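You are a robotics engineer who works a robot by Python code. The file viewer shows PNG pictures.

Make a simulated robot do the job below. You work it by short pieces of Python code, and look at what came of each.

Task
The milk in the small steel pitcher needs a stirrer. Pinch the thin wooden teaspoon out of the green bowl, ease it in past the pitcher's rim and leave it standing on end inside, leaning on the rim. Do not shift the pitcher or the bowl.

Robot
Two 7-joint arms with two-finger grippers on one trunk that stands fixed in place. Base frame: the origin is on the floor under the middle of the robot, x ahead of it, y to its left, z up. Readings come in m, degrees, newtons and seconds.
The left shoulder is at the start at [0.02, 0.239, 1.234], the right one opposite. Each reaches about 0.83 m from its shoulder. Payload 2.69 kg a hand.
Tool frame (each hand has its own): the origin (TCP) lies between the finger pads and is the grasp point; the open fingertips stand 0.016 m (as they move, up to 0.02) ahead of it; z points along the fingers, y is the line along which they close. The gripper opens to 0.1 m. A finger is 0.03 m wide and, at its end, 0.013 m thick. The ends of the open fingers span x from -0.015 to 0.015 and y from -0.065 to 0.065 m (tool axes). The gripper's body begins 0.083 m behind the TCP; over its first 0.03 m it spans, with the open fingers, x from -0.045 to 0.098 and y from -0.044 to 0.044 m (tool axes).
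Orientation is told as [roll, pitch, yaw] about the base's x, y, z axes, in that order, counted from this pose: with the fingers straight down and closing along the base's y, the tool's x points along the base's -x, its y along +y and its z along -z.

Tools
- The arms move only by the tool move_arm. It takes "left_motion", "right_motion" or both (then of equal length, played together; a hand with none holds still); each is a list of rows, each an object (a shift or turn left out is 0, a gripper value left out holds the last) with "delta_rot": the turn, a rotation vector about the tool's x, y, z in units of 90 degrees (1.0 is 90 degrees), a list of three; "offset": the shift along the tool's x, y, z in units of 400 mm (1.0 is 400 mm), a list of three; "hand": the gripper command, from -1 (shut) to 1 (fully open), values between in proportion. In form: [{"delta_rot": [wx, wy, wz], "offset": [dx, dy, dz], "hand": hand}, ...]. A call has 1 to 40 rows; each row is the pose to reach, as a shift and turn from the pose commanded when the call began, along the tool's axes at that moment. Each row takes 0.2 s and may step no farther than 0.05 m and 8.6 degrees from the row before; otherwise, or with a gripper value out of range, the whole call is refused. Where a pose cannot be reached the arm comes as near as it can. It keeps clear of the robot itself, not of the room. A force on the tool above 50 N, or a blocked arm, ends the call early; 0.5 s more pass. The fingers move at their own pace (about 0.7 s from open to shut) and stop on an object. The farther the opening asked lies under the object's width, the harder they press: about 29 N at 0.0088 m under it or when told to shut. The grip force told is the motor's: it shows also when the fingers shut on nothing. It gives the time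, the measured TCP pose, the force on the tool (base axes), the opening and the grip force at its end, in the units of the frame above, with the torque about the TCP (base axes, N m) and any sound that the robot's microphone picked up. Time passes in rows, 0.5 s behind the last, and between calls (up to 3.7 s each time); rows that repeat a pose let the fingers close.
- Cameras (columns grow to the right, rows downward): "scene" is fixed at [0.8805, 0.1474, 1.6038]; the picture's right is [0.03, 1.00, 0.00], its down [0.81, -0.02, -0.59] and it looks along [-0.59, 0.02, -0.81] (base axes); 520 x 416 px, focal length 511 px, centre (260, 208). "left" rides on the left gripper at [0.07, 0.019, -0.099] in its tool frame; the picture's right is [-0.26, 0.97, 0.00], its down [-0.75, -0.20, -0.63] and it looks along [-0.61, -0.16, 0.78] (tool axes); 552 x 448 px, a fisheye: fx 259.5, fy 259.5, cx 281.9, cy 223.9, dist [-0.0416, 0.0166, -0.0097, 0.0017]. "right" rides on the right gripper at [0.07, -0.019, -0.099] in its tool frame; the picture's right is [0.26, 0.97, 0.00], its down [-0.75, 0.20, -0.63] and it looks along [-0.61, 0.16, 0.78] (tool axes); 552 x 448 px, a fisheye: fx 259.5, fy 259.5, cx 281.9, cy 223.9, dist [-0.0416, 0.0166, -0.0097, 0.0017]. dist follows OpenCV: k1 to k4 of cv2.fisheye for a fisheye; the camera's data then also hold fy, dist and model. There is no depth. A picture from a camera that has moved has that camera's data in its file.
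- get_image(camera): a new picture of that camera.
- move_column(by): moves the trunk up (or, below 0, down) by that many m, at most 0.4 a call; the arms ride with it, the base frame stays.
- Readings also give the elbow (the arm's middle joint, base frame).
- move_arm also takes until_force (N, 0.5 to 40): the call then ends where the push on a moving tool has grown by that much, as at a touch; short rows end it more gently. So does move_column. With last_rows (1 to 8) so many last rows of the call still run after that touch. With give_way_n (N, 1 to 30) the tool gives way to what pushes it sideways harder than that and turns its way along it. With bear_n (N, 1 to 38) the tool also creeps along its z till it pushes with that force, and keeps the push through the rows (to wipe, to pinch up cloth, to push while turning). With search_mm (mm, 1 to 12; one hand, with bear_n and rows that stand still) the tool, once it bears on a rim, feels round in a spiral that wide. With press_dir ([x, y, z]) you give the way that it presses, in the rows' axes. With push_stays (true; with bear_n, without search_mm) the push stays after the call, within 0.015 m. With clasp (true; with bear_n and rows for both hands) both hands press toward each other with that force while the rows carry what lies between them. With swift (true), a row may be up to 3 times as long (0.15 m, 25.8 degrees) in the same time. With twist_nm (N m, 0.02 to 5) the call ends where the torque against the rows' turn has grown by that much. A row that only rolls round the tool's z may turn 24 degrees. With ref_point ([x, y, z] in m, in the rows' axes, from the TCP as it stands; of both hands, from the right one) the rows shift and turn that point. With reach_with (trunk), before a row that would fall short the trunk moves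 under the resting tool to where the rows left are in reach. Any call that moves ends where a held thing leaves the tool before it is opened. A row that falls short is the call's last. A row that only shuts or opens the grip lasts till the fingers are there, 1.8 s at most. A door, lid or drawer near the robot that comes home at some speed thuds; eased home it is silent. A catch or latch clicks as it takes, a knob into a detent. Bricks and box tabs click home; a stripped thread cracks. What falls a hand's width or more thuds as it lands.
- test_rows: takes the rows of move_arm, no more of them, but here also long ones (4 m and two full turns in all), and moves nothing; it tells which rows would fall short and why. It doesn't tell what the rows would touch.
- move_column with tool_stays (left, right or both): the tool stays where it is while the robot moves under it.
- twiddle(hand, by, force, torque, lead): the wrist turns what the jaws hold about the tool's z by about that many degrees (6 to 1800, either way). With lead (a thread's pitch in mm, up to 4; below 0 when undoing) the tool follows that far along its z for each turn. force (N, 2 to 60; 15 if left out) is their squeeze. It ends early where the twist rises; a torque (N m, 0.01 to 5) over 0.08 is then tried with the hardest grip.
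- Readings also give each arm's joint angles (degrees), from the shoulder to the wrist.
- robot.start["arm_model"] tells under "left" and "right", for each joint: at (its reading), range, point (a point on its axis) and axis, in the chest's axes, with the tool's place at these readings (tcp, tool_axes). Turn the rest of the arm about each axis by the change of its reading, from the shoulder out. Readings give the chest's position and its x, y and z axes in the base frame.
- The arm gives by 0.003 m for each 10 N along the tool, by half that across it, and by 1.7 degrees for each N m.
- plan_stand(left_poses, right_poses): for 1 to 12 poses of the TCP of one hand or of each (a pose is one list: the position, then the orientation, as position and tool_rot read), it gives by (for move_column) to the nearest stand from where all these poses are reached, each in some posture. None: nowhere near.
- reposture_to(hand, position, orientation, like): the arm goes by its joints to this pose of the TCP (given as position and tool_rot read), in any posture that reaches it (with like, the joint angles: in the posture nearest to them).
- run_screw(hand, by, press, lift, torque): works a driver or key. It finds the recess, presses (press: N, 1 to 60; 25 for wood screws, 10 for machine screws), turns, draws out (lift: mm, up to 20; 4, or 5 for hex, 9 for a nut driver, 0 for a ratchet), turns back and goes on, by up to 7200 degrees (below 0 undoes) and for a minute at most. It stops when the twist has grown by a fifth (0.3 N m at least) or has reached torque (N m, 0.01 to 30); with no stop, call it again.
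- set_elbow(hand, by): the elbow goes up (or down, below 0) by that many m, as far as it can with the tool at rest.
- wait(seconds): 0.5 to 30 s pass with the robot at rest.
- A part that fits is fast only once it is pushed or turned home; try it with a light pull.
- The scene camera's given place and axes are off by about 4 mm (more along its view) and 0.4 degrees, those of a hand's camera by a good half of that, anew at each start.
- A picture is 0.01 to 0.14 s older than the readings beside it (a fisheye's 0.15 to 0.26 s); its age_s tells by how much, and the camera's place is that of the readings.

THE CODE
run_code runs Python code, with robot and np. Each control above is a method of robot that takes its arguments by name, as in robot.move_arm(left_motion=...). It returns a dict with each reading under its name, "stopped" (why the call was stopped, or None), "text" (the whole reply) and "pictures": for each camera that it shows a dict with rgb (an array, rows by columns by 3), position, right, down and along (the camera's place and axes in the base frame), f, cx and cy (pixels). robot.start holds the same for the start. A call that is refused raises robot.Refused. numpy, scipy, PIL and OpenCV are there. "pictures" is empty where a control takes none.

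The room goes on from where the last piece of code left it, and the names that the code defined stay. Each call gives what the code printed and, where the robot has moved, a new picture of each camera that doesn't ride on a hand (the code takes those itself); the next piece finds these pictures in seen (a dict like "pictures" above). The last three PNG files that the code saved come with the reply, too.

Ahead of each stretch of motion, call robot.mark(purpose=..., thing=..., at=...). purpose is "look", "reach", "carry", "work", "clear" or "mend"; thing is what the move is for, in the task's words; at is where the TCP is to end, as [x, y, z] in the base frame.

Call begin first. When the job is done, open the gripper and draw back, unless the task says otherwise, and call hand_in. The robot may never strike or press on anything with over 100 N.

Request:
begin()

```text
The code runs in /workdir/runs/start0.
t: 0.0
left_position: [0.4751, 0.3565, 1.1604]
left_tool_rot: [-0.2, 0.1, 0.0]
left_wrist_force: [0.0, -0.2, -0.3]
left_ft_torque: [0.03, -0.02, 0.02]
left_gripper_width: 0.1001
left_gripper_force: 0.1
left_joint angles: [153.4, 10.0, -10.8, 93.4, -4.2, -57.7, -12.0]
left_elbow: [0.1869, 0.3005, 1.5039]
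right_position: [0.365, -0.0063, 1.1669]
right_tool_rot: [-0.1, 0.0, 0.0]
right_wrist_force: [0.3, 0.5, -0.1]
right_ft_torque: [0.0, -0.01, 0.01]
right_gripper_width: 0.1
right_gripper_force: 0.0
right_joint angles: [129.1, 14.5, 73.8, 105.6, 124.9, 76.9, -98.5]
right_elbow: [0.2706, -0.2929, 1.4296]
trunk travel left (down, up): [-0.461, 0.229]
chest position: [0.021, 0.0016, 1.2325]
chest axes: [[0.9999, 0.0, -0.0173], [0.0, 1.0, 0.0], [0.0173, 0.0, 0.9999]]
at 0 s; pictures: scene
```

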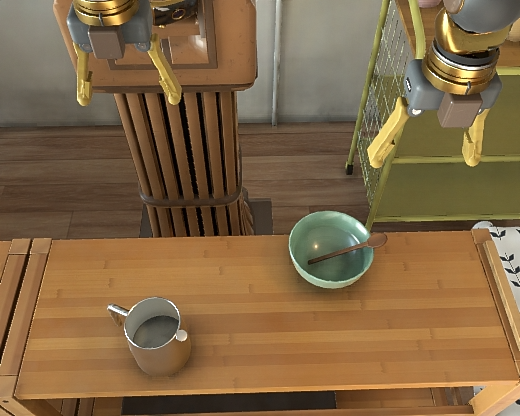

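```python
import cv2, json
from PIL import Image
print(robot.start.keys())
print({k:v for k,v in robot.start.items() if k not in('pictures','text')})
P0={}
for c in ['scene','left','right']:
    r=robot.get_image(camera=c)
    P0[c]=r['pictures'][c]
    print(c,{k:v for k,v in P0[c].items() if k!='rgb'})
def save(img,name,s=2,box=None):
    if box: img=img[box[1]:box[3],box[0]:box[2]]
    Image.fromarray(cv2.resize(np.ascontiguousarray(img).astype(np.uint8),None,fx=s,fy=s,interpolation=cv2.INTER_CUBIC)).save(name)
for c in P0: save(P0[c]['rgb'],c+'.png',2)
```

```text
dict_keys(['stopped', 'text', 't', 'left_position', 'left_tool_rot', 'left_wrist_force', 'left_ft_torque', 'left_gripper_width', 'left_gripper_force', 'left_joint angles', 'left_elbow', 'right_position', 'right_tool_rot', 'right_wrist_force', 'right_ft_torque', 'right_gripper_width', 'right_gripper_force', 'right_joint angles', 'right_elbow', 'trunk travel left (down, up)', 'chest position', 'chest axes', 'pictures', 'arm_model'])
{'stopped': None, 't': 0.0, 'left_position': [0.4751, 0.3565, 1.1604], 'left_tool_rot': [-0.2, 0.1, 0.0], 'left_wrist_force': [0.0, -0.2, -0.3], 'left_ft_torque': [0.03, -0.02, 0.02], 'left_gripper_width': 0.1001, 'left_gripper_force': 0.1, 'left_joint angles': [153.4, 10.0, -10.8, 93.4, -4.2, -57.7, -12.0], 'left_elbow': [0.1869, 0.3005, 1.5039], 'right_position': [0.365, -0.0063, 1.1669], 'right_tool_rot': [-0.1, 0.0, 0.0], 'right_wrist_force': [0.3, 0.5, -0.1], 'right_ft_torque': [0.0, -0.01, 0.01], 'right_gripper_width': 0.1, 'right_gripper_force': 0.0, 'right_joint angles': [129.1, 14.5, 73.8, 105.6, 124.9, 76.9, -98.5], 'right_elbow': [0.2706, -0.2929, 1.4296], 'trunk travel left (down, up)': [-0.461, 0.229], 'chest position': [0.021, 0.0016, 1.2325], 'chest axes': [[0.9999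, 0.0, -0.0173], [0.0, 1.0, 0.0], [0.0173, 0.0, 0.9999]], 'arm_model': {'left': {'at': [153.38, 9.95, -10.81, 93.41, -4.17, -57.74, -11.97], 'range': [[-66.0, 170.0], [-23.0, 147.0], [-147.0, 147.0], [2.0, 144.0], [-164.0, 164.0], [-115.0, 115.0], [-172.0, 172.0]], 'point': [[-0.0013, 0.1698, 0.0004], [-0.0013, 0.2388, 0.0004], [0.0399, 0.2555, 0.0863], [0.1618, 0.2999, 0.2733], [0.2564, 0.322, 0.2505], [0.4273, 0.3572, 0.1481], [0.4291, 0.3571, 0.0931]], 'axis': [[0.0, -1.0, 0.0], [-0.9016, 0.0, 0.4326], [-0.4261, -0.1728, -0.888], [-0.2425, 0.9675, -0.0719], [-0.8446, -0.1742, 0.5062], [0.2072, -0.9783, 0.0091], [-0.0335, 0.0022, 0.9994]], 'slides': [False, False, False, False, False, False, False], 'tcp': [0.4342, 0.3567, -0.0568], 'tool_axes': [[-0.9994, 0.0001, -0.0335], [0.0002, 1.0, -0.0022], [0.0335, -0.0022, -0.9994]]}, 'right': {'at': [129.11, 14.54, 73.78, 105.56, 124.88, 76.91, -98.55], 'range': [[-66.0, 170.0], [-23.0, 147.0], [-147.0, 147.0], [2.0, 144.0], [-164.0, 164.0], [-115.0, 115.0], [-172.0, 172.0]], 'point': [[-0.0013, -0.1698, 0.0004], [-0.0013, -0.2388, 0.0004], [0.0703, -0.2631, 0.0607], [0.2481, -0.2923, 0.1997], [0.2866, -0.2004, 0.1957], [0.3175, -0.0056, 0.1505], [0.3193, -0.0057, 0.0955]], 'axis': [[0.0, -1.0, 0.0], [0.6441, 0.0, -0.7649], [0.7404, -0.2511, 0.6235], [-0.5648, 0.2704, 0.7796], [0.1524, 0.9627, -0.2235], [-0.9883, 0.1485, -0.034], [0.034, -0.0021, -0.9994]], 'slides': [False, False, False, False, False, False, False], 'tcp': [0.3245, -0.006, -0.0544], 'tool_axes': [[-0.9994, -0.0001, -0.034], [0.0, 1.0, -0.0021], [0.034, -0.0021, -0.9994]]}}}
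scene {'position': array([0.8805, 0.1474, 1.6038]), 'right': array([0.0308, 0.9995, 0.    ]), 'down': array([ 0.8052, -0.0248, -0.5925]), 'along': array([-0.5922,  0.0183, -0.8056]), 'f': 511.2, 'cx': 260.0, 'cy': 208.0, 'age_s': 0.093}
left {'position': array([0.4056, 0.3764, 1.2603]), 'right': array([ 0.2581,  0.9661, -0.003 ]), 'down': array([ 0.7516, -0.1989,  0.6288]), 'along': array([ 0.6069, -0.1646, -0.7776]), 'f': 259.5, 'cx': 281.9, 'cy': 223.9, 'fy': 259.5, 'dist': array([-0.0416,  0.0166, -0.0097,  0.0017]), 'model': 'fisheye', 'age_s': 0.247}
right {'position': array([ 0.2964, -0.0238,  1.2678]), 'right': array([-0.2575,  0.9663, -0.0021]), 'down': array([0.7515, 0.2016, 0.6282]), 'along': array([ 0.6074,  0.1602, -0.778 ]), 'f': 259.5, 'cx': 281.9, 'cy': 223.9, 'fy': 259.5, 'dist': array([-0.0416,  0.0166, -0.0097,  0.0017]), 'model': 'fisheye', 'age_s': 0.199}
at 0 s; pictures: scene.png, left.png, right.png
```

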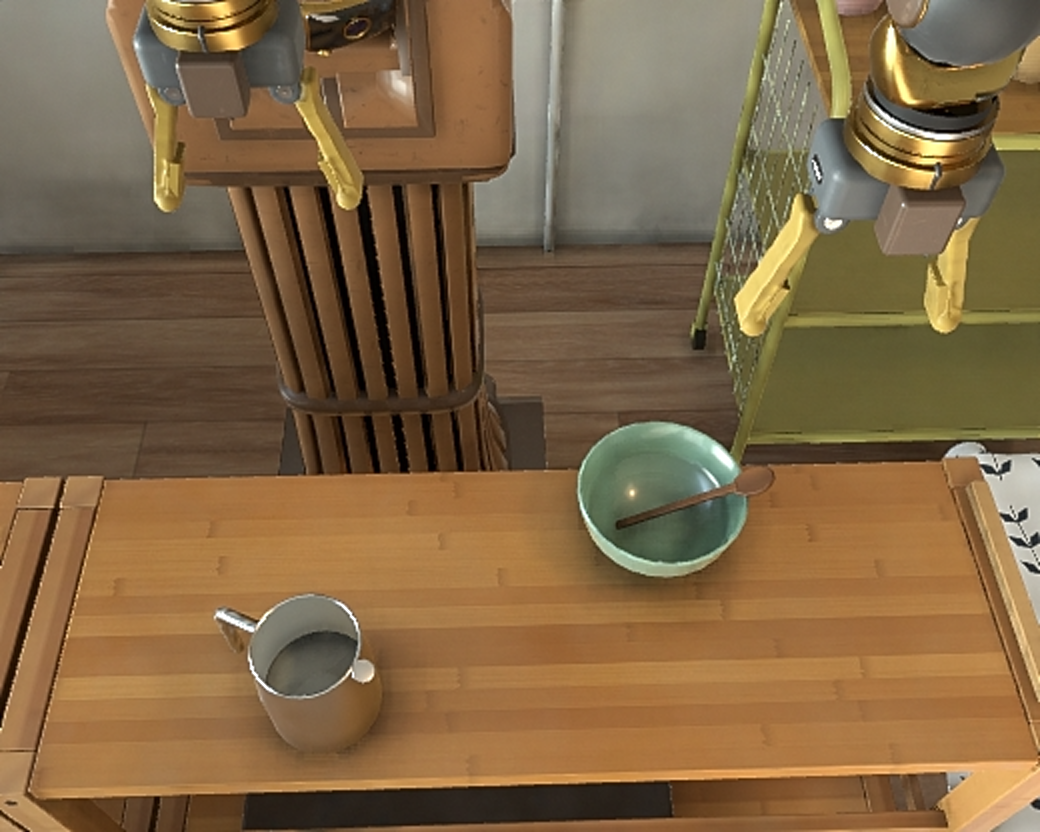

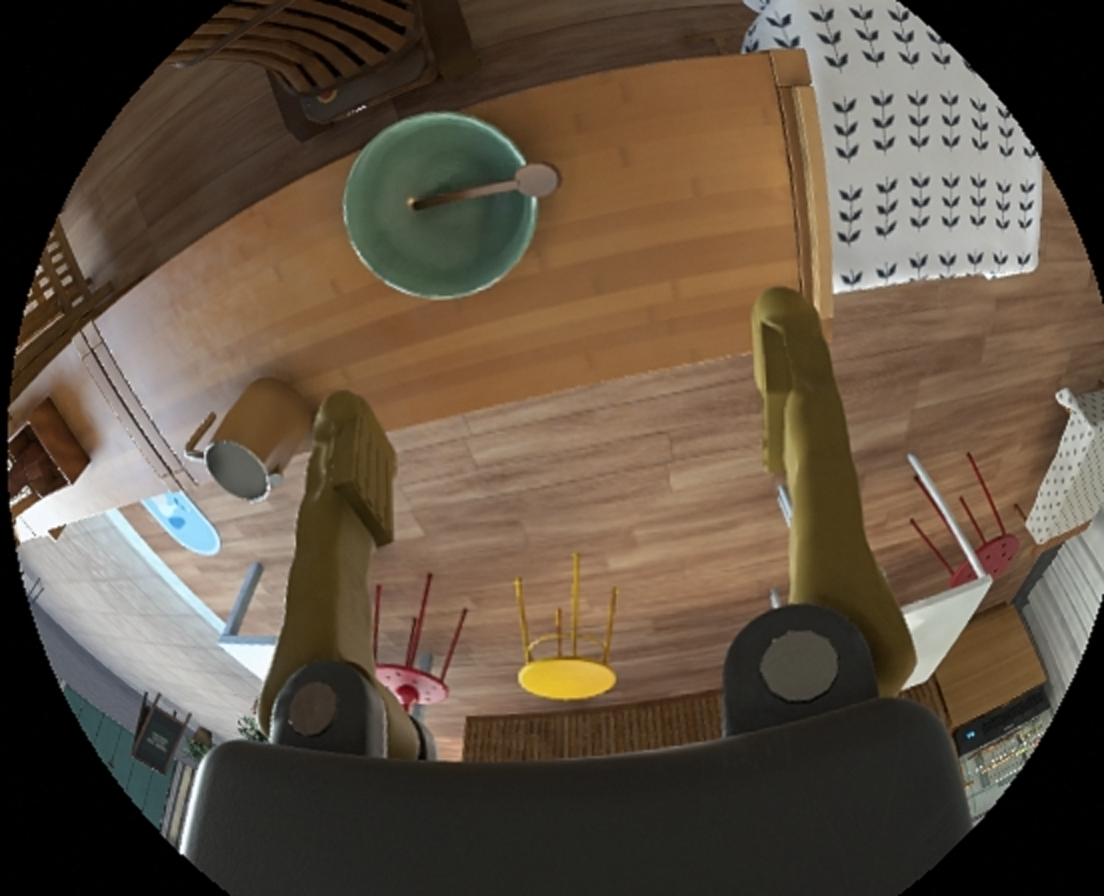

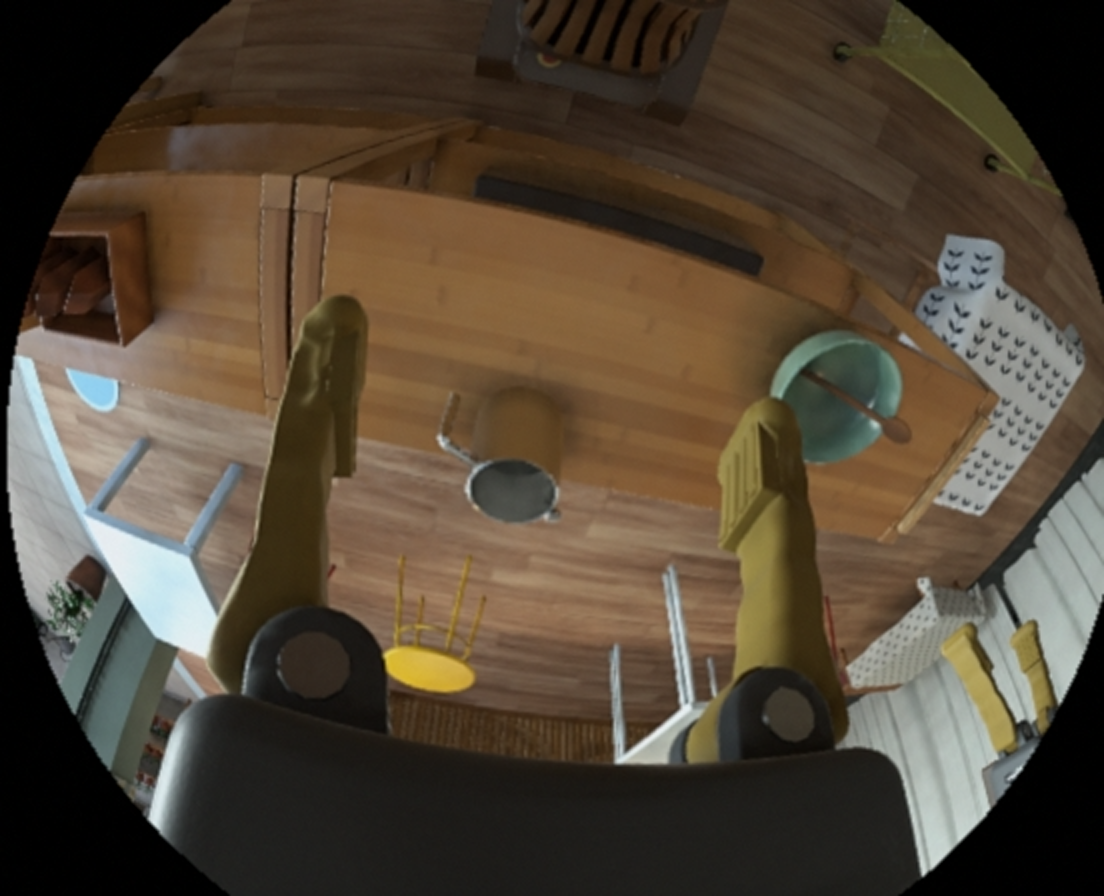

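```python
def crop(img,box,s,name,step=10):
    c=cv2.resize(np.ascontiguousarray(img[box[1]:box[3],box[0]:box[2]]).astype(np.uint8),None,fx=s,fy=s,interpolation=cv2.INTER_CUBIC)
    for u in range((box[0]+step-1)//step*step,box[2],step):
        x=int((u-box[0]+.5)*s); cv2.line(c,(x,0),(x,8),(255,255,0),1); cv2.putText(c,str(u),(x-12,20),0,0.4,(255,255,0),1)
    for v in range((box[1]+step-1)//step*step,box[3],step):
        y=int((v-box[1]+.5)*s); cv2.line(c,(0,y),(8,y),(255,255,0),1); cv2.putText(c,str(v),(10,y+4),0,0.4,(255,255,0),1)
    if name: Image.fromarray(c).save(name)
    return c
def avg(cam,n=6):
    ps=[robot.get_image(camera=cam)['pictures'][cam] for _ in range(n)]
    p=dict(ps[0]); p['rgb']=np.mean([q['rgb'] for q in ps],0).round().astype(np.uint8); return p
for c in P0: P0[c]=avg(c,4)
crop(P0['scene']['rgb'],(280,200,400,300),9,'a.png')
crop(P0['left']['rgb'],(165,48,295,158),8,'b.png')
crop(P0['right']['rgb'],(370,155,470,245),10,'c.png')
```

```text
at 0 s; pictures: a.png, b.png, c.png
```

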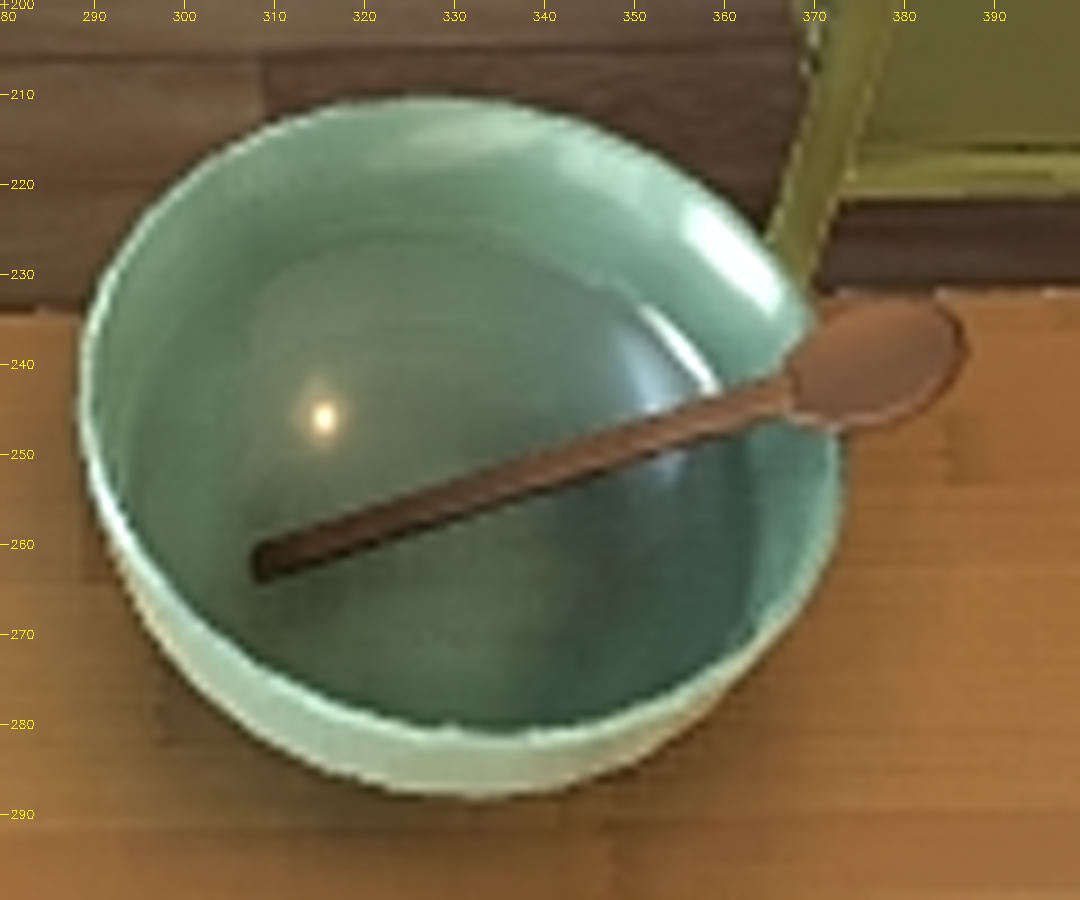

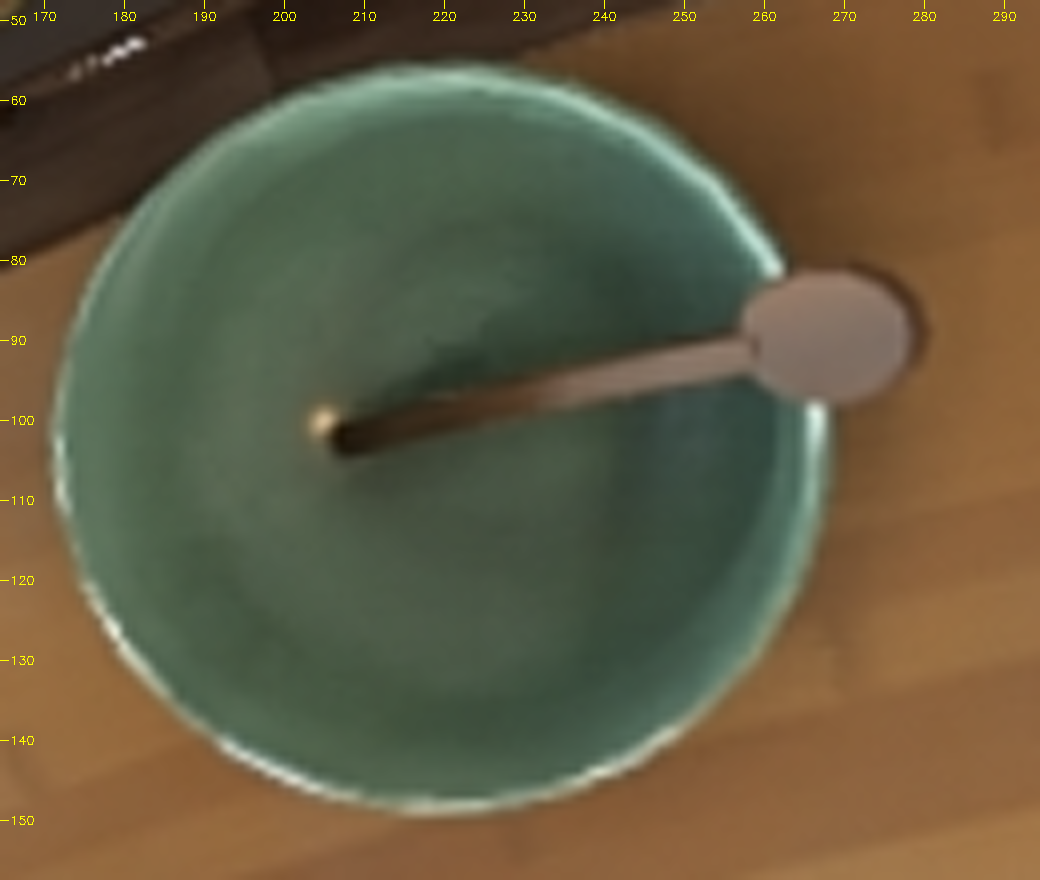

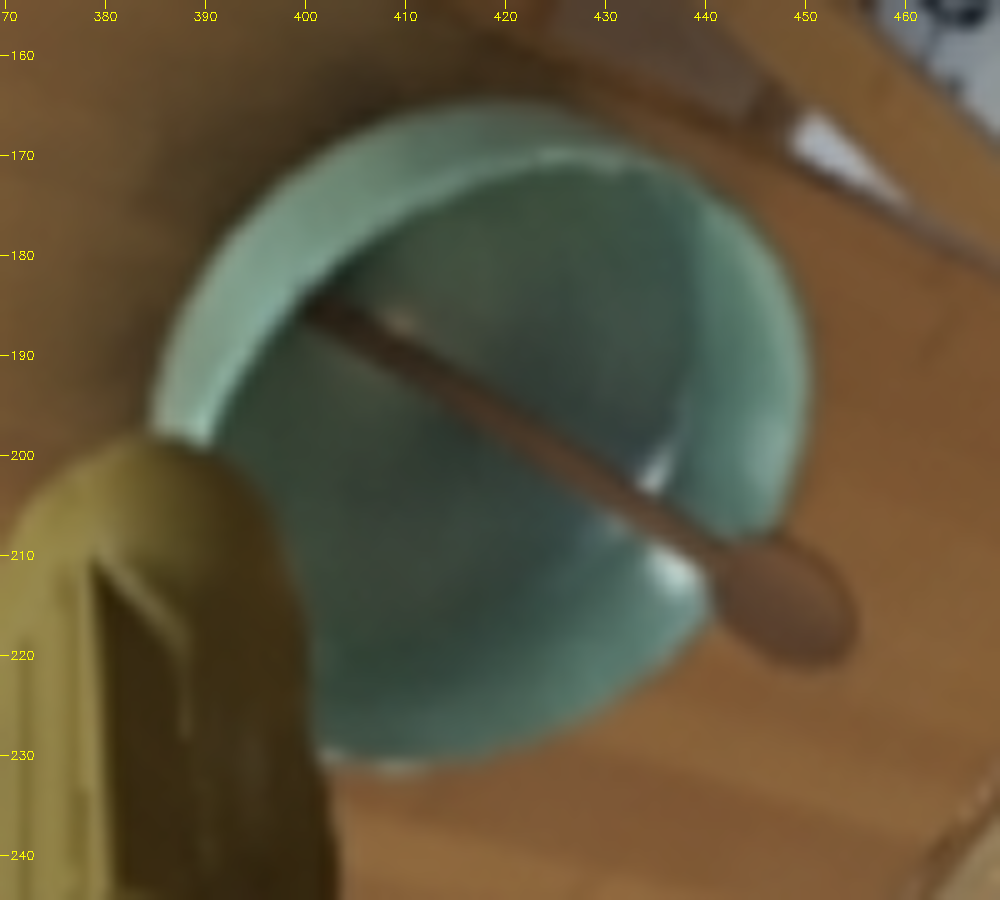

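```python
crop(P0['scene']['rgb'],(100,285,200,385),10,'a.png')
crop(P0['left']['rgb'],(85,180,175,260),11,'b.png')
crop(P0['right']['rgb'],(210,185,300,270),11,'c.png')
```

```text
at 0 s; pictures: a.png, b.png, c.png
```

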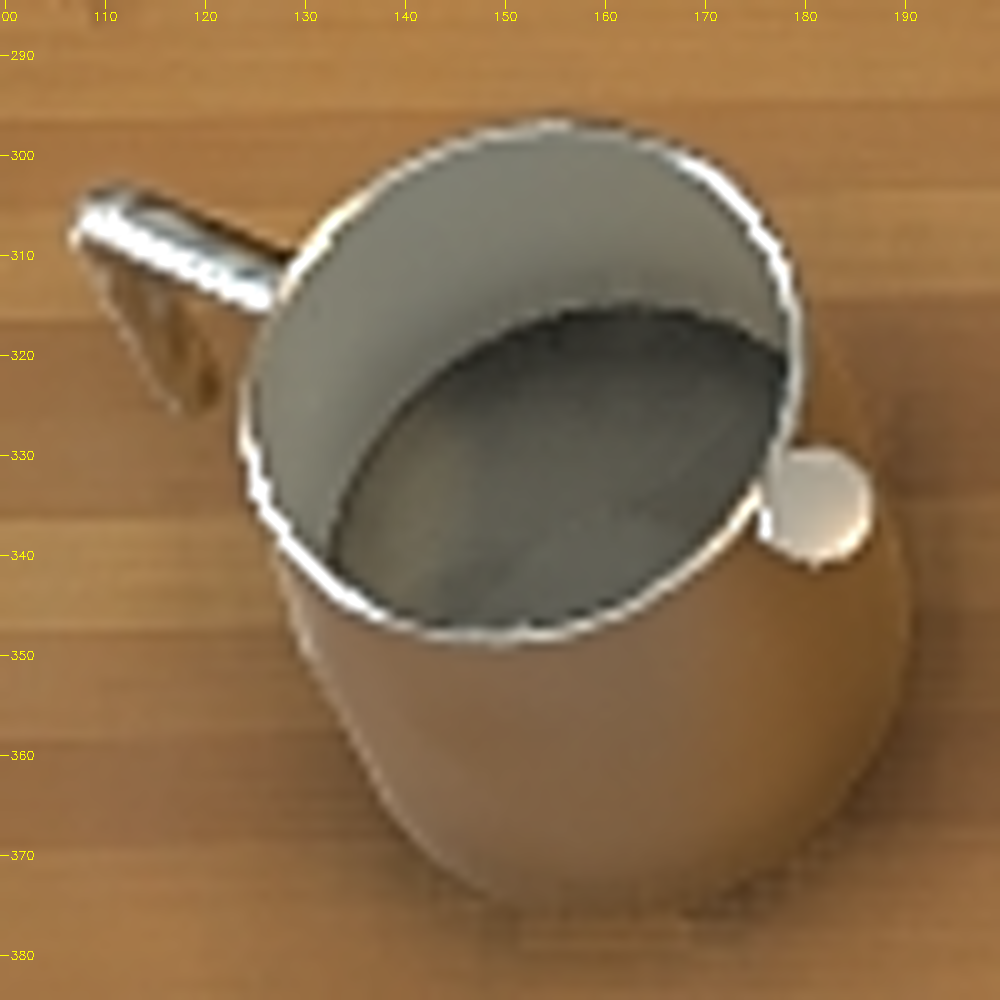

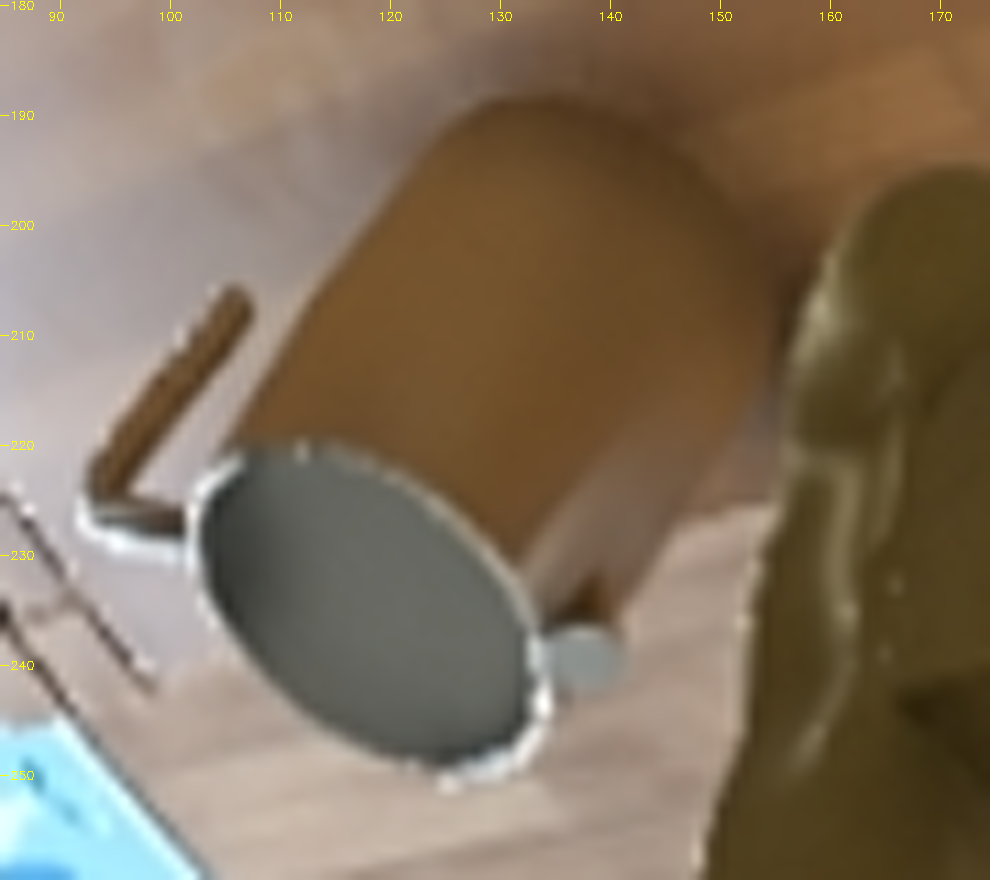

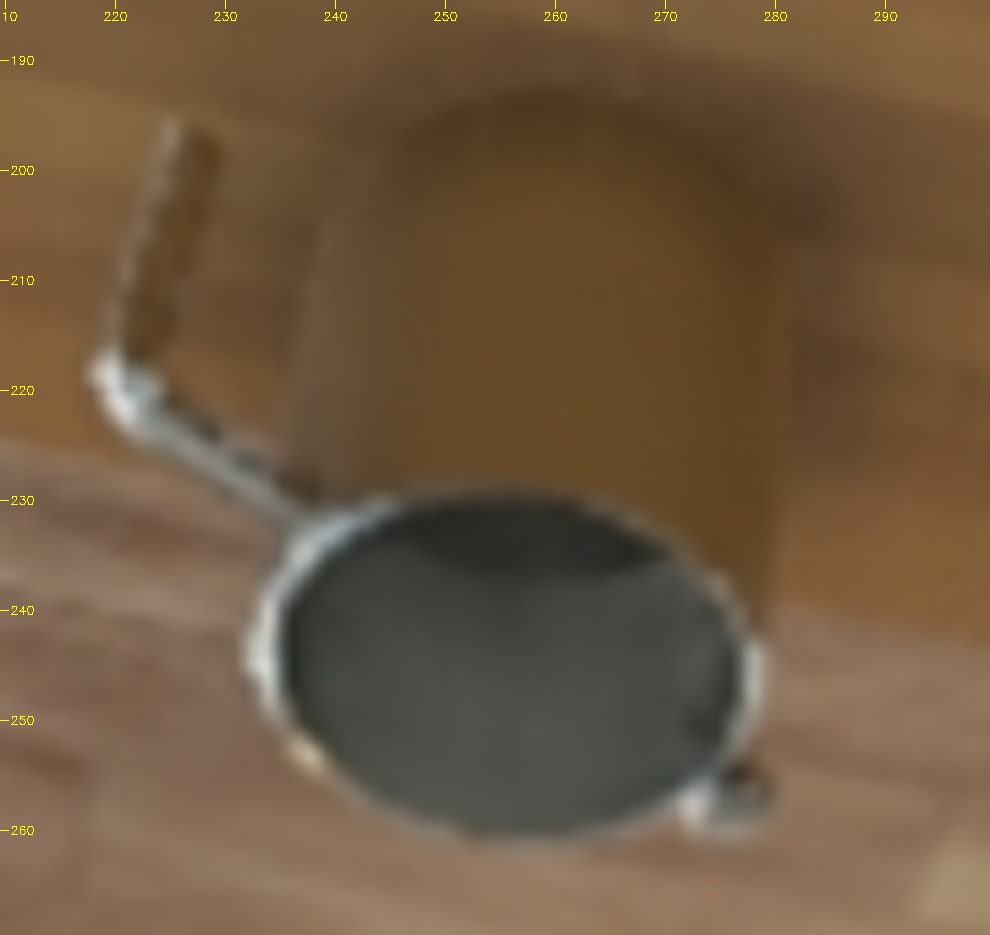

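```python
from scipy.optimize import least_squares
from scipy.spatial.transform import Rotation as Rot, Slerp
def camR(p):
    M=np.stack([p['right'],p['down'],p['along']],1); U,_,Vt=np.linalg.svd(M); return U@Vt
def ray(p,uv):
    uv=np.array(uv,float)
    if p.get('model')=='fisheye':
        x=(uv[0]-p['cx'])/p['f']; y=(uv[1]-p['cy'])/p['fy']; td=np.hypot(x,y); k=p['dist']; t=td
        for _ in range(20):
            t-= (t*(1+k[0]*t**2+k[1]*t**4+k[2]*t**6+k[3]*t**8)-td)/(1+3*k[0]*t**2+5*k[1]*t**4+7*k[2]*t**6+9*k[3]*t**8)
        d=np.array([np.sin(t)*x/td,np.sin(t)*y/td,np.cos(t)])
    else:
        d=np.array([(uv[0]-p['cx'])/p['f'],(uv[1]-p['cy'])/p['f'],1]); d/=np.linalg.norm(d)
    return np.array(p['position']),camR(p)@d
def proj(p,X):
    X=np.atleast_2d(X); c=(X-p['position'])@camR(p)
    if p.get('model')=='fisheye':
        r=np.hypot(c[:,0],c[:,1]); t=np.arctan2(r,c[:,2]); k=p['dist']
        td=t*(1+k[0]*t**2+k[1]*t**4+k[2]*t**6+k[3]*t**8)
        return np.stack([p['cx']+p['f']*td*c[:,0]/r,p['cy']+p['fy']*td*c[:,1]/r],1)
    return np.stack([p['cx']+p['f']*c[:,0]/c[:,2],p['cy']+p['f']*c[:,1]/c[:,2]],1)
def tri(obs):
    A=np.zeros((3,3));b=np.zeros(3)
    for p,uv in obs:
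        o,d=ray(p,uv);M=np.eye(3)-np.outer(d,d);A+=M;b+=M@o
    X=np.linalg.solve(A,b)
    return X,[np.round(proj(p,X)[0]-uv,1) for p,uv in obs]
def onz(p,uv,z):
    o,d=ray(p,uv); return o+d*(z-o[2])/d[2]
def px(box,s,x,y): return np.array([box[0]+x/s-.5,box[1]+y/s-.5])
S,L,Rr=P0['scene'],P0['left'],P0['right']
np.set_printoptions(precision=4,suppress=True)
bs=lambda x,y:px((280,200),9,x,y); bl=lambda x,y:px((165,48),8,x,y); br=lambda x,y:px((370,155),10,x,y)
print('handle end',tri([(S,bs(252,563)),(L,bl(332,441))]))
print('neck',tri([(S,bs(790,390)),(L,bl(750,350)),(Rr,br(725,562))]))
print('head tip',tri([(S,bs(966,338)),(L,bl(922,325)),(Rr,br(850,645))]))
print('head c',tri([(S,bs(876,364)),(L,bl(832,336)),(Rr,br(785,600))]))
ps=lambda x,y:px((100,285),10,x,y); pl=lambda x,y:px((85,180),11,x,y); pr=lambda x,y:px((210,185),11,x,y)
print('spout',tri([(S,ps(817,505)),(L,pl(583,655)),(Rr,pr(730,803))]))
print('handle knee',tri([(S,ps(100,215)),(L,pl(100,510)),(Rr,pr(122,385))]))
def fitc(obs,x0):
    def res(x):
        r=[]
        for p,uv in obs:
            X=onz(p,uv,x[2]); r.append(np.hypot(X[0]-x[0],X[1]-x[1])-x[3])
        return r
    s=least_squares(res,x0); return s.x,np.round(np.array(res(s.x))*1000,1)
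pobs=[(S,ps(*a)) for a in [(555,124),(690,163),(770,245),(797,340),(745,520),(630,610),(500,638),(350,603),(262,500),(245,420),(290,280),(400,170)]]+\
 [(L,pl(*a)) for a in [(300,450),(420,495),(510,590),(540,700),(460,778),(320,730),(220,620),(192,530)]]+\
 [(Rr,pr(*a)) for a in [(500,487),(640,520),(755,660),(650,820),(520,843),(400,822),(305,755),(262,650),(320,540)]]
print('pitcher rim',fitc(pobs,[.55,0,.95,.04]))
bobs=[(S,bs(*a)) for a in [(440,100),(250,140),(130,250),(85,380),(115,515),(250,660),(480,738),(700,690),(815,570),(838,480),(780,270),(620,140)]]+\
 [(L,bl(*a)) for a in [(450,75),(620,120),(760,250),(817,430),(770,620),(620,765),(440,807),(240,750),(110,625),(60,450),(100,270),(250,120)]]+\
 [(Rr,br(*a)) for a in [(570,155),(700,190),(790,290),(805,400),(400,768),(550,735),(205,430),(290,300),(420,205)]]
print('bowl rim',fitc(bobs,[.4,.3,.9,.07]))
# table corners
print('corner far +y',tri([(S,(1040/2,763/2)),(Rr,(888/2,541/2))]))
print('corner near -y',tri([(S,(104/2,478/2)),(Rr,(331/2,181/2))]))
print('corner near +y',tri([(S,(943/2,460/2)),(L,(770/2,52/2))]))
```

```text
handle end (array([0.45  , 0.2402, 0.8623]), [array([0.1, 0.1]), array([-0.1, -0. ])])
neck (array([0.4528, 0.3311, 0.924 ]), [array([ 1. , -0.6]), array([-0.4,  1.7]), array([-0.1, -1. ])])
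head tip (array([0.4533, 0.359 , 0.9398]), [array([ 1.2, -0.5]), array([-0.8,  1.3]), array([-0.1, -0.8])])
head c (array([0.4528, 0.3448, 0.9312]), [array([ 1. , -0.4]), array([-0.6,  1.5]), array([ 0. , -0.9])])
spout (array([0.6112, 0.05  , 0.9575]), [array([-0.8, -0. ]), array([0.2, 0.9]), array([ 0.8, -0.8])])
handle knee (array([ 0.5615, -0.0537,  0.9466]), [array([-0.4,  0.3]), array([-0.2,  0.8]), array([ 0.9, -1. ])])
pitcher rim (array([0.5925, 0.0106, 0.9591, 0.037 ]), array([ 0.3, -0.2, -0.2, -0.2,  0.9,  0.3, -0.6, -0.3, -0.3, -0.2, -0.9,
       -0.3,  1.7,  1.5, -0.4, -2.6, -2.1, -2.1, -0.9,  1.5, -1.1, -1.1,
       -0.8,  0.8,  1.2,  2.4,  2. ,  1.3,  0.1]))
bowl rim (array([0.4531, 0.2739, 0.9225, 0.0658]), array([-1.2,  0.4,  0.7,  1.9,  1.7,  0.7,  0.9,  0.7, -0.5, -1.8, -2.5,
       -1.9,  2.6,  2.1,  1.1,  0.3, -0.7, -1.4, -2.4, -2.8, -1.3, -0. ,
        2.1,  3.1, -1. , -1.9, -0.9, -0.4,  3. ,  2.5,  0.1, -0.9, -2.3]))
corner far +y (array([0.653 , 0.5341, 0.8696]), [array([ 4.6, -4.6]), array([-3. , -0.3])])
corner near -y (array([ 0.392 , -0.1949,  0.8641]), [array([0.2, 0. ]), array([-0.2,  0. ])])
corner near +y (array([0.3886, 0.5391, 0.8537]), [array([ 1.6, -0.1]), array([-1.7, -0.2])])
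at 0 s; pictures: none, as the robot has not moved
```

```python
crop(S['rgb'],(355,40,515,180),7,'a.png')
crop(Rr['rgb'],(455,295,550,400),9,'b.png')
crop(L['rgb'],(130,130,470,340),3,'c.png',20)
AM=robot.start['arm_model']
chestp=np.array(robot.start['chest position']); chestR=np.array(robot.start['chest axes']).T
def fk(q,side='left'):
    m=AM[side]; R=np.eye(3); t=np.zeros(3); pts=[]
    for i in range(7):
        a=np.array(m['axis'][i]);a/=np.linalg.norm(a); p=np.array(m['point'][i])
        pts.append(chestp+chestR@(R@p+t))
        Ri=Rot.from_rotvec(a*np.radians(q[i]-m['at'][i])).as_matrix()
        t=R@(p-Ri@p)+t; R=R@Ri
    return chestp+chestR@(R@np.array(m['tcp'])+t), chestR@R@np.array(m['tool_axes']).T, np.array(pts)
print(fk(AM['left']['at']))
R0=np.diag([-1.,1,-1])
def rpy2R(r): return Rot.from_euler('xyz',r,degrees=True).as_matrix()@R0
def R2rpy(R): return Rot.from_matrix(R@R0.T).as_euler('xyz',degrees=True)
def ik(p,R,q0,side='left',w=2e-4):
    rg=np.array(AM[side]['range'])
    def res(q):
        pp,RR,_=fk(q,side); return np.r_[(pp-p)*5,Rot.from_matrix(RR@R.T).as_rotvec(),w*(q-q0)]
    s=least_squares(res,np.clip(q0,rg[:,0]+1.1,rg[:,1]-1.1),bounds=(rg[:,0]+1,rg[:,1]-1)); return s.x,np.linalg.norm(s.fun[:6])
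def frame(z,x):
    z=np.array(z,float);z/=np.linalg.norm(z);x=np.array(x,float);x-=z*(x@z);x/=np.linalg.norm(x);return np.stack([x,np.cross(z,x),z],1)
def interp(p0,Ra,p1,Rb,n):
    sl=Slerp([0,1],Rot.from_matrix([Ra,Rb])); return [(p0+(p1-p0)*t,sl(t).as_matrix()) for t in np.linspace(0,1,n+1)[1:]]
th=np.radians(33); u=np.array([0,np.cos(th),np.sin(th)]); zt=np.array([0,np.sin(th),-np.cos(th)])
g=np.array([.451,.24,.862])+.027*u-.008*zt
for sg in (1,-1):
  for hd in (-70,-45,-20):
    Rg=frame(zt,sg*u); h=np.radians(hd); pt=np.radians(22)
    Rp=frame([np.cos(h)*np.cos(pt),np.sin(h)*np.cos(pt),-np.sin(pt)],[0,0,-sg])
    pp=np.array([.5925,.0106,.975])
    way=[(np.array(robot.start['left_position']),R0),(g-.1*zt,Rg),(g,Rg),(g+[0,0,.13],Rg),(pp+[0,0,.13],Rp),(pp,Rp)]
    q=np.array(AM['left']['at']); print('sg',sg,'hd',hd)
    for a,b in zip(way,way[1:]):
        em=0
        for p,R in interp(*a,*b,6): q,e=ik(p,R,q); em=max(e,em)
        print('  ',q.round(0),round(em,4),fk(q)[2][3].round(2))
```

```text
(array([0.4542, 0.3583, 1.1682]), array([[-0.9999,  0.0002,  0.0162],
       [ 0.0001,  1.    , -0.0022],
       [-0.0162, -0.0022, -0.9999]]), array([[0.0197, 0.1714, 1.2329],
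       [0.0197, 0.2404, 1.2329],
       [0.0624, 0.2571, 1.3181],
       [0.1875, 0.3015, 1.503 ],
       [0.2817, 0.3236, 1.4785],
       [0.4508, 0.3588, 1.3732],
       [0.4517, 0.3587, 1.3182]]))
sg 1 hd -70
   [125. -20.   7.  94. -36. -47. -42.] 0.0 [0.28 0.13 1.38]
   [112. -18.  -2.  91. -41. -36. -38.] 0.0 [0.32 0.14 1.32]
   [133. -14.   4. 100. -38. -46. -47.] 0.0 [0.27 0.16 1.42]
   [ 98.  30.  67.  80.  -7. -22. -81.] 0.0001 [0.31 0.38 1.26]
   [ 78.  27.  75.  70.  -8. -23. -95.] 0.0 [0.31 0.36 1.17]
sg 1 hd -45
   [125. -20.   7.  94. -36. -47. -42.] 0.0 [0.28 0.13 1.38]
   [112. -18.  -2.  91. -41. -36. -38.] 0.0 [0.32 0.14 1.32]
   [133. -14.   4. 100. -38. -46. -47.] 0.0 [0.27 0.16 1.42]
   [116.  22.  44.  98. -23.  18. -37.] 0.0001 [0.31 0.34 1.35]
   [ 95.  22.  48.  89. -37.  24. -37.] 0.0 [0.33 0.34 1.24]
sg 1 hd -20
   [125. -20.   7.  94. -36. -47. -42.] 0.0 [0.28 0.13 1.38]
   [112. -18.  -2.  91. -41. -36. -38.] 0.0 [0.32 0.14 1.32]
   [133. -14.   4. 100. -38. -46. -47.] 0.0 [0.27 0.16 1.42]
   [133. -12.  20. 104.   7.  40. -11.] 0.0001 [0.27 0.17 1.43]
   [112. -14.  15.  95.   3.  51. -10.] 0.0 [0.32 0.15 1.32]
sg -1 hd -70
   [126. -22.   5.  94. -32. -46. 136.] 0.0004 [0.28 0.12 1.38]
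   [112. -20.  -4.  91. -36. -35. 139.] 0.0 [0.31 0.13 1.32]
   [133. -16.   2. 100. -34. -44. 130.] 0.0 [0.27 0.15 1.42]
   [ 99.  30.  66.  80.  -3. -22.  97.] 0.0001 [0.31 0.38 1.27]
   [ 79.  27.  74.  70.  -5. -23.  83.] 0.0 [0.31 0.36 1.17]
sg -1 hd -45
   [126. -22.   5.  94. -32. -46. 136.] 0.0004 [0.28 0.12 1.38]
   [112. -20.  -4.  91. -36. -35. 139.] 0.0 [0.31 0.13 1.32]
   [133. -16.   2. 100. -34. -44. 130.] 0.0 [0.27 0.15 1.42]
   [115.  23.  46.  98. -20.  18. 139.] 0.0001 [0.31 0.35 1.34]
   [ 93.  23.  51.  89. -35.  23. 139.] 0.0 [0.33 0.34 1.23]
sg -1 hd -20
   [126. -22.   5.  94. -32. -46. 136.] 0.0004 [0.28 0.12 1.38]
   [112. -20.  -4.  91. -36. -35. 139.] 0.0 [0.31 0.13 1.32]
   [133. -16.   2. 100. -34. -44. 130.] 0.0 [0.27 0.15 1.42]
   [132. -10.  21. 104.   8.  40. 166.] 0.0001 [0.27 0.17 1.43]
   [112. -12.  17.  95.   3.  51. 167.] 0.0 [0.32 0.16 1.32]
at 0 s; pictures: a.png, b.png, c.png
```

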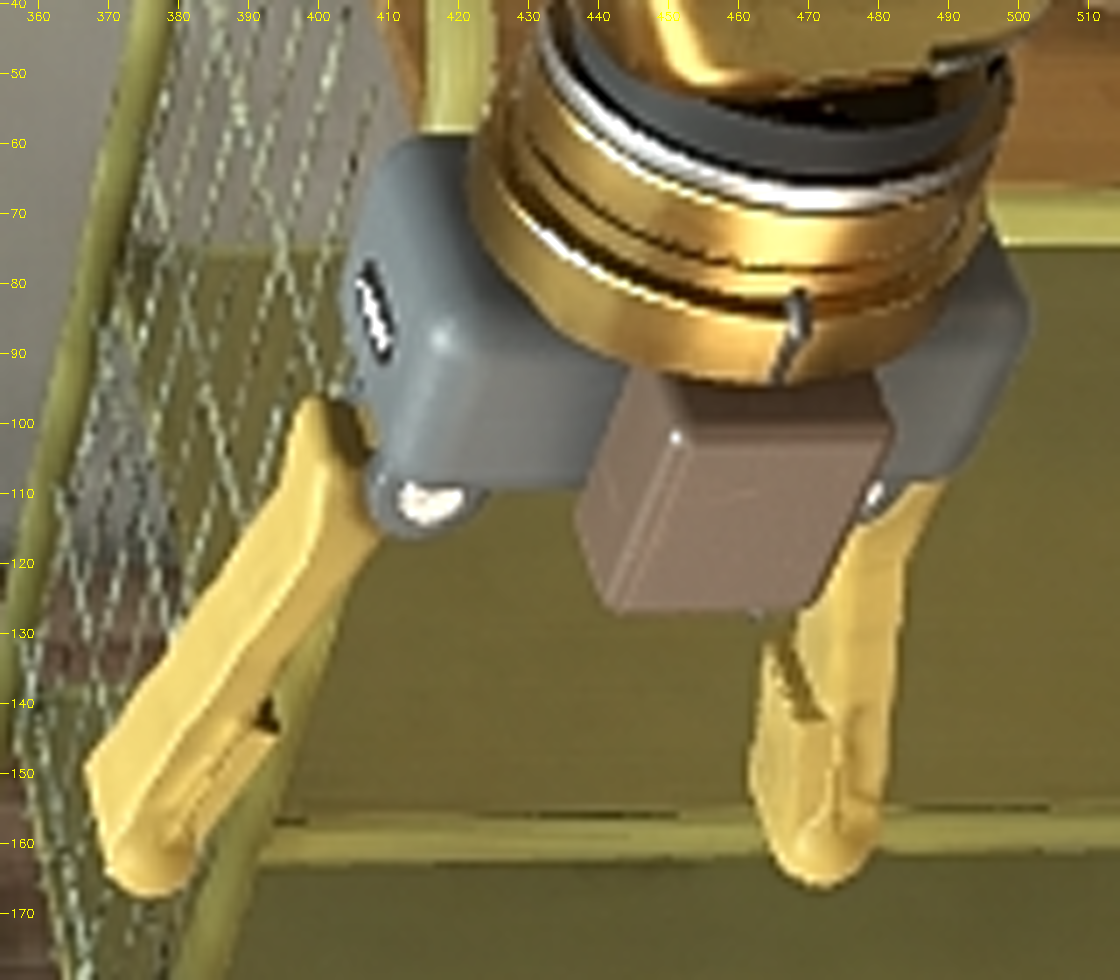

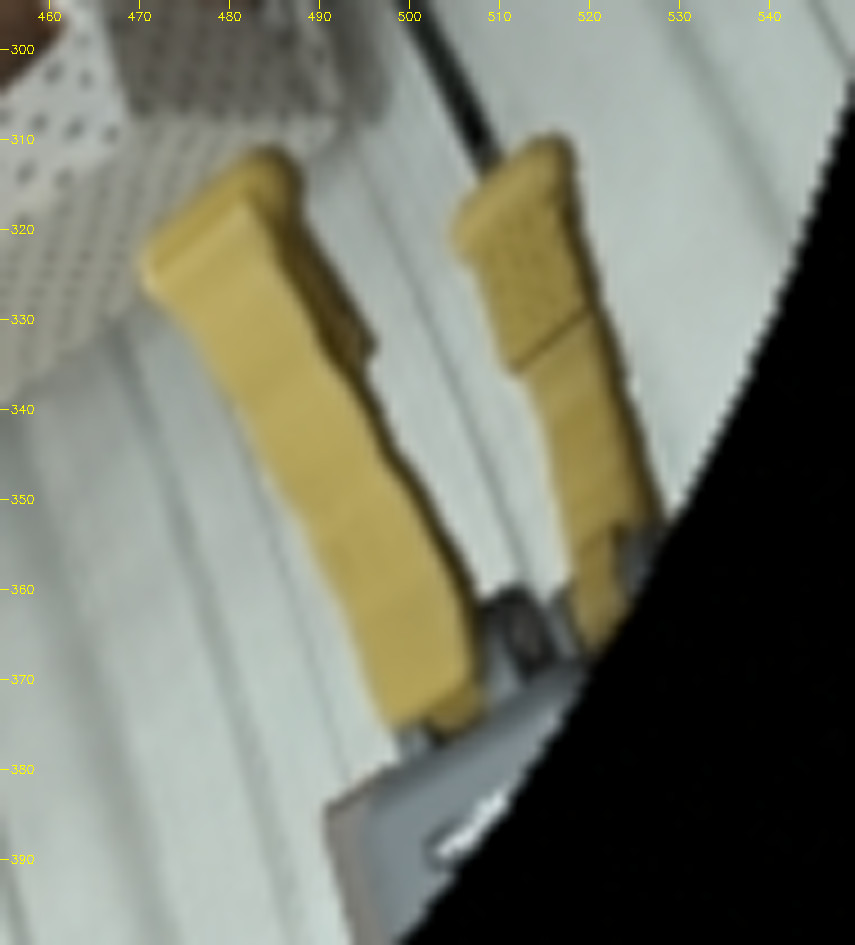

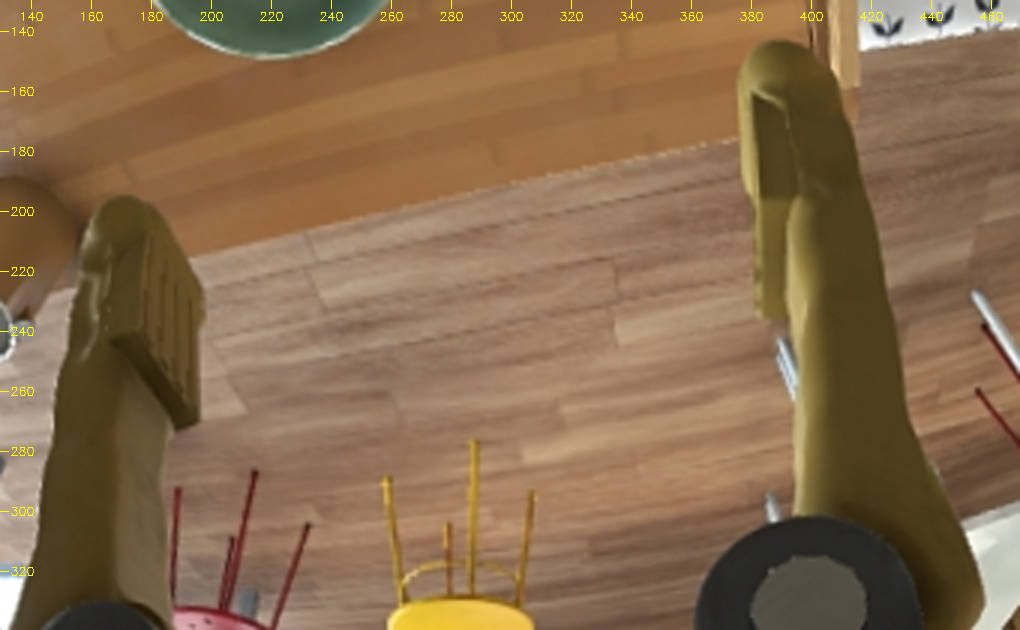

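```python
Rx=Rot.from_rotvec([0.0013,0.0168,0]).as_matrix(); chestp=Rx@np.array(robot.start['chest position']); chestR=Rx@np.array(robot.start['chest axes']).T
print(fk(AM['left']['at'])[0],fk(AM['right']['at'],'right')[0])
def rect(p,z,x0=.36,x1=.70,y0=-.26,y1=.6,res=.0008):
    xs=np.arange(x0,x1,res); ys=np.arange(y0,y1,res); Y,X=np.meshgrid(ys,xs)
    uv=proj(p,np.stack([X.ravel(),Y.ravel(),np.full(X.size,z)],1)).astype(np.float32)
    return cv2.remap(p['rgb'],uv[:,0].reshape(X.shape),uv[:,1].reshape(X.shape),cv2.INTER_CUBIC)
def enh(im):
    g=cv2.cvtColor(im,cv2.COLOR_RGB2GRAY).astype(np.float32); b=cv2.GaussianBlur(g,(0,0),20)
    return np.clip(128+(g/(b+1)-1)*700,0,255).astype(np.uint8)
for n,p in zip('abc',(S,L,Rr)): Image.fromarray(enh(rect(p,.855))).save(n+'.png')
for side in('left','right'):
    p=np.array(robot.start[side+'_position']);R=rpy2R(robot.start[side+'_tool_rot'])
    for y in(-.058,.058):
        X=[p+R@np.array([x,y,.0095]) for x in(-.0085,.0085)]
        print(side,y,proj(S,X).round(1).tolist(),proj(Rr,X).round(1).tolist(),proj(L,X).round(1).tolist())
```

```text
[0.4737 0.3568 1.1609] [ 0.3642 -0.0059  1.1665]
left -0.058 [[377.7, 161.2], [375.4, 150.6]] [[475.3, 321.1], [483.5, 313.9]] [[188.7, 233.2], [175.3, 210.7]]
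left 0.058 [[475.2, 159.2], [471.3, 148.6]] [[508.5, 317.7], [515.2, 311.5]] [[390.9, 189.9], [389.8, 161.4]]
right -0.058 [[82.9, 100.0], [85.2, 91.1]] [[170.4, 186.9], [171.4, 158.3]] [[-30.9, 223.1], [-36.0, 213.8]]
right 0.058 [[173.6, 98.2], [174.5, 89.4]] [[372.9, 230.3], [386.2, 207.6]] [[-20.8, 201.0], [-27.0, 188.8]]
at 0 s; pictures: a.png, b.png, c.png
```

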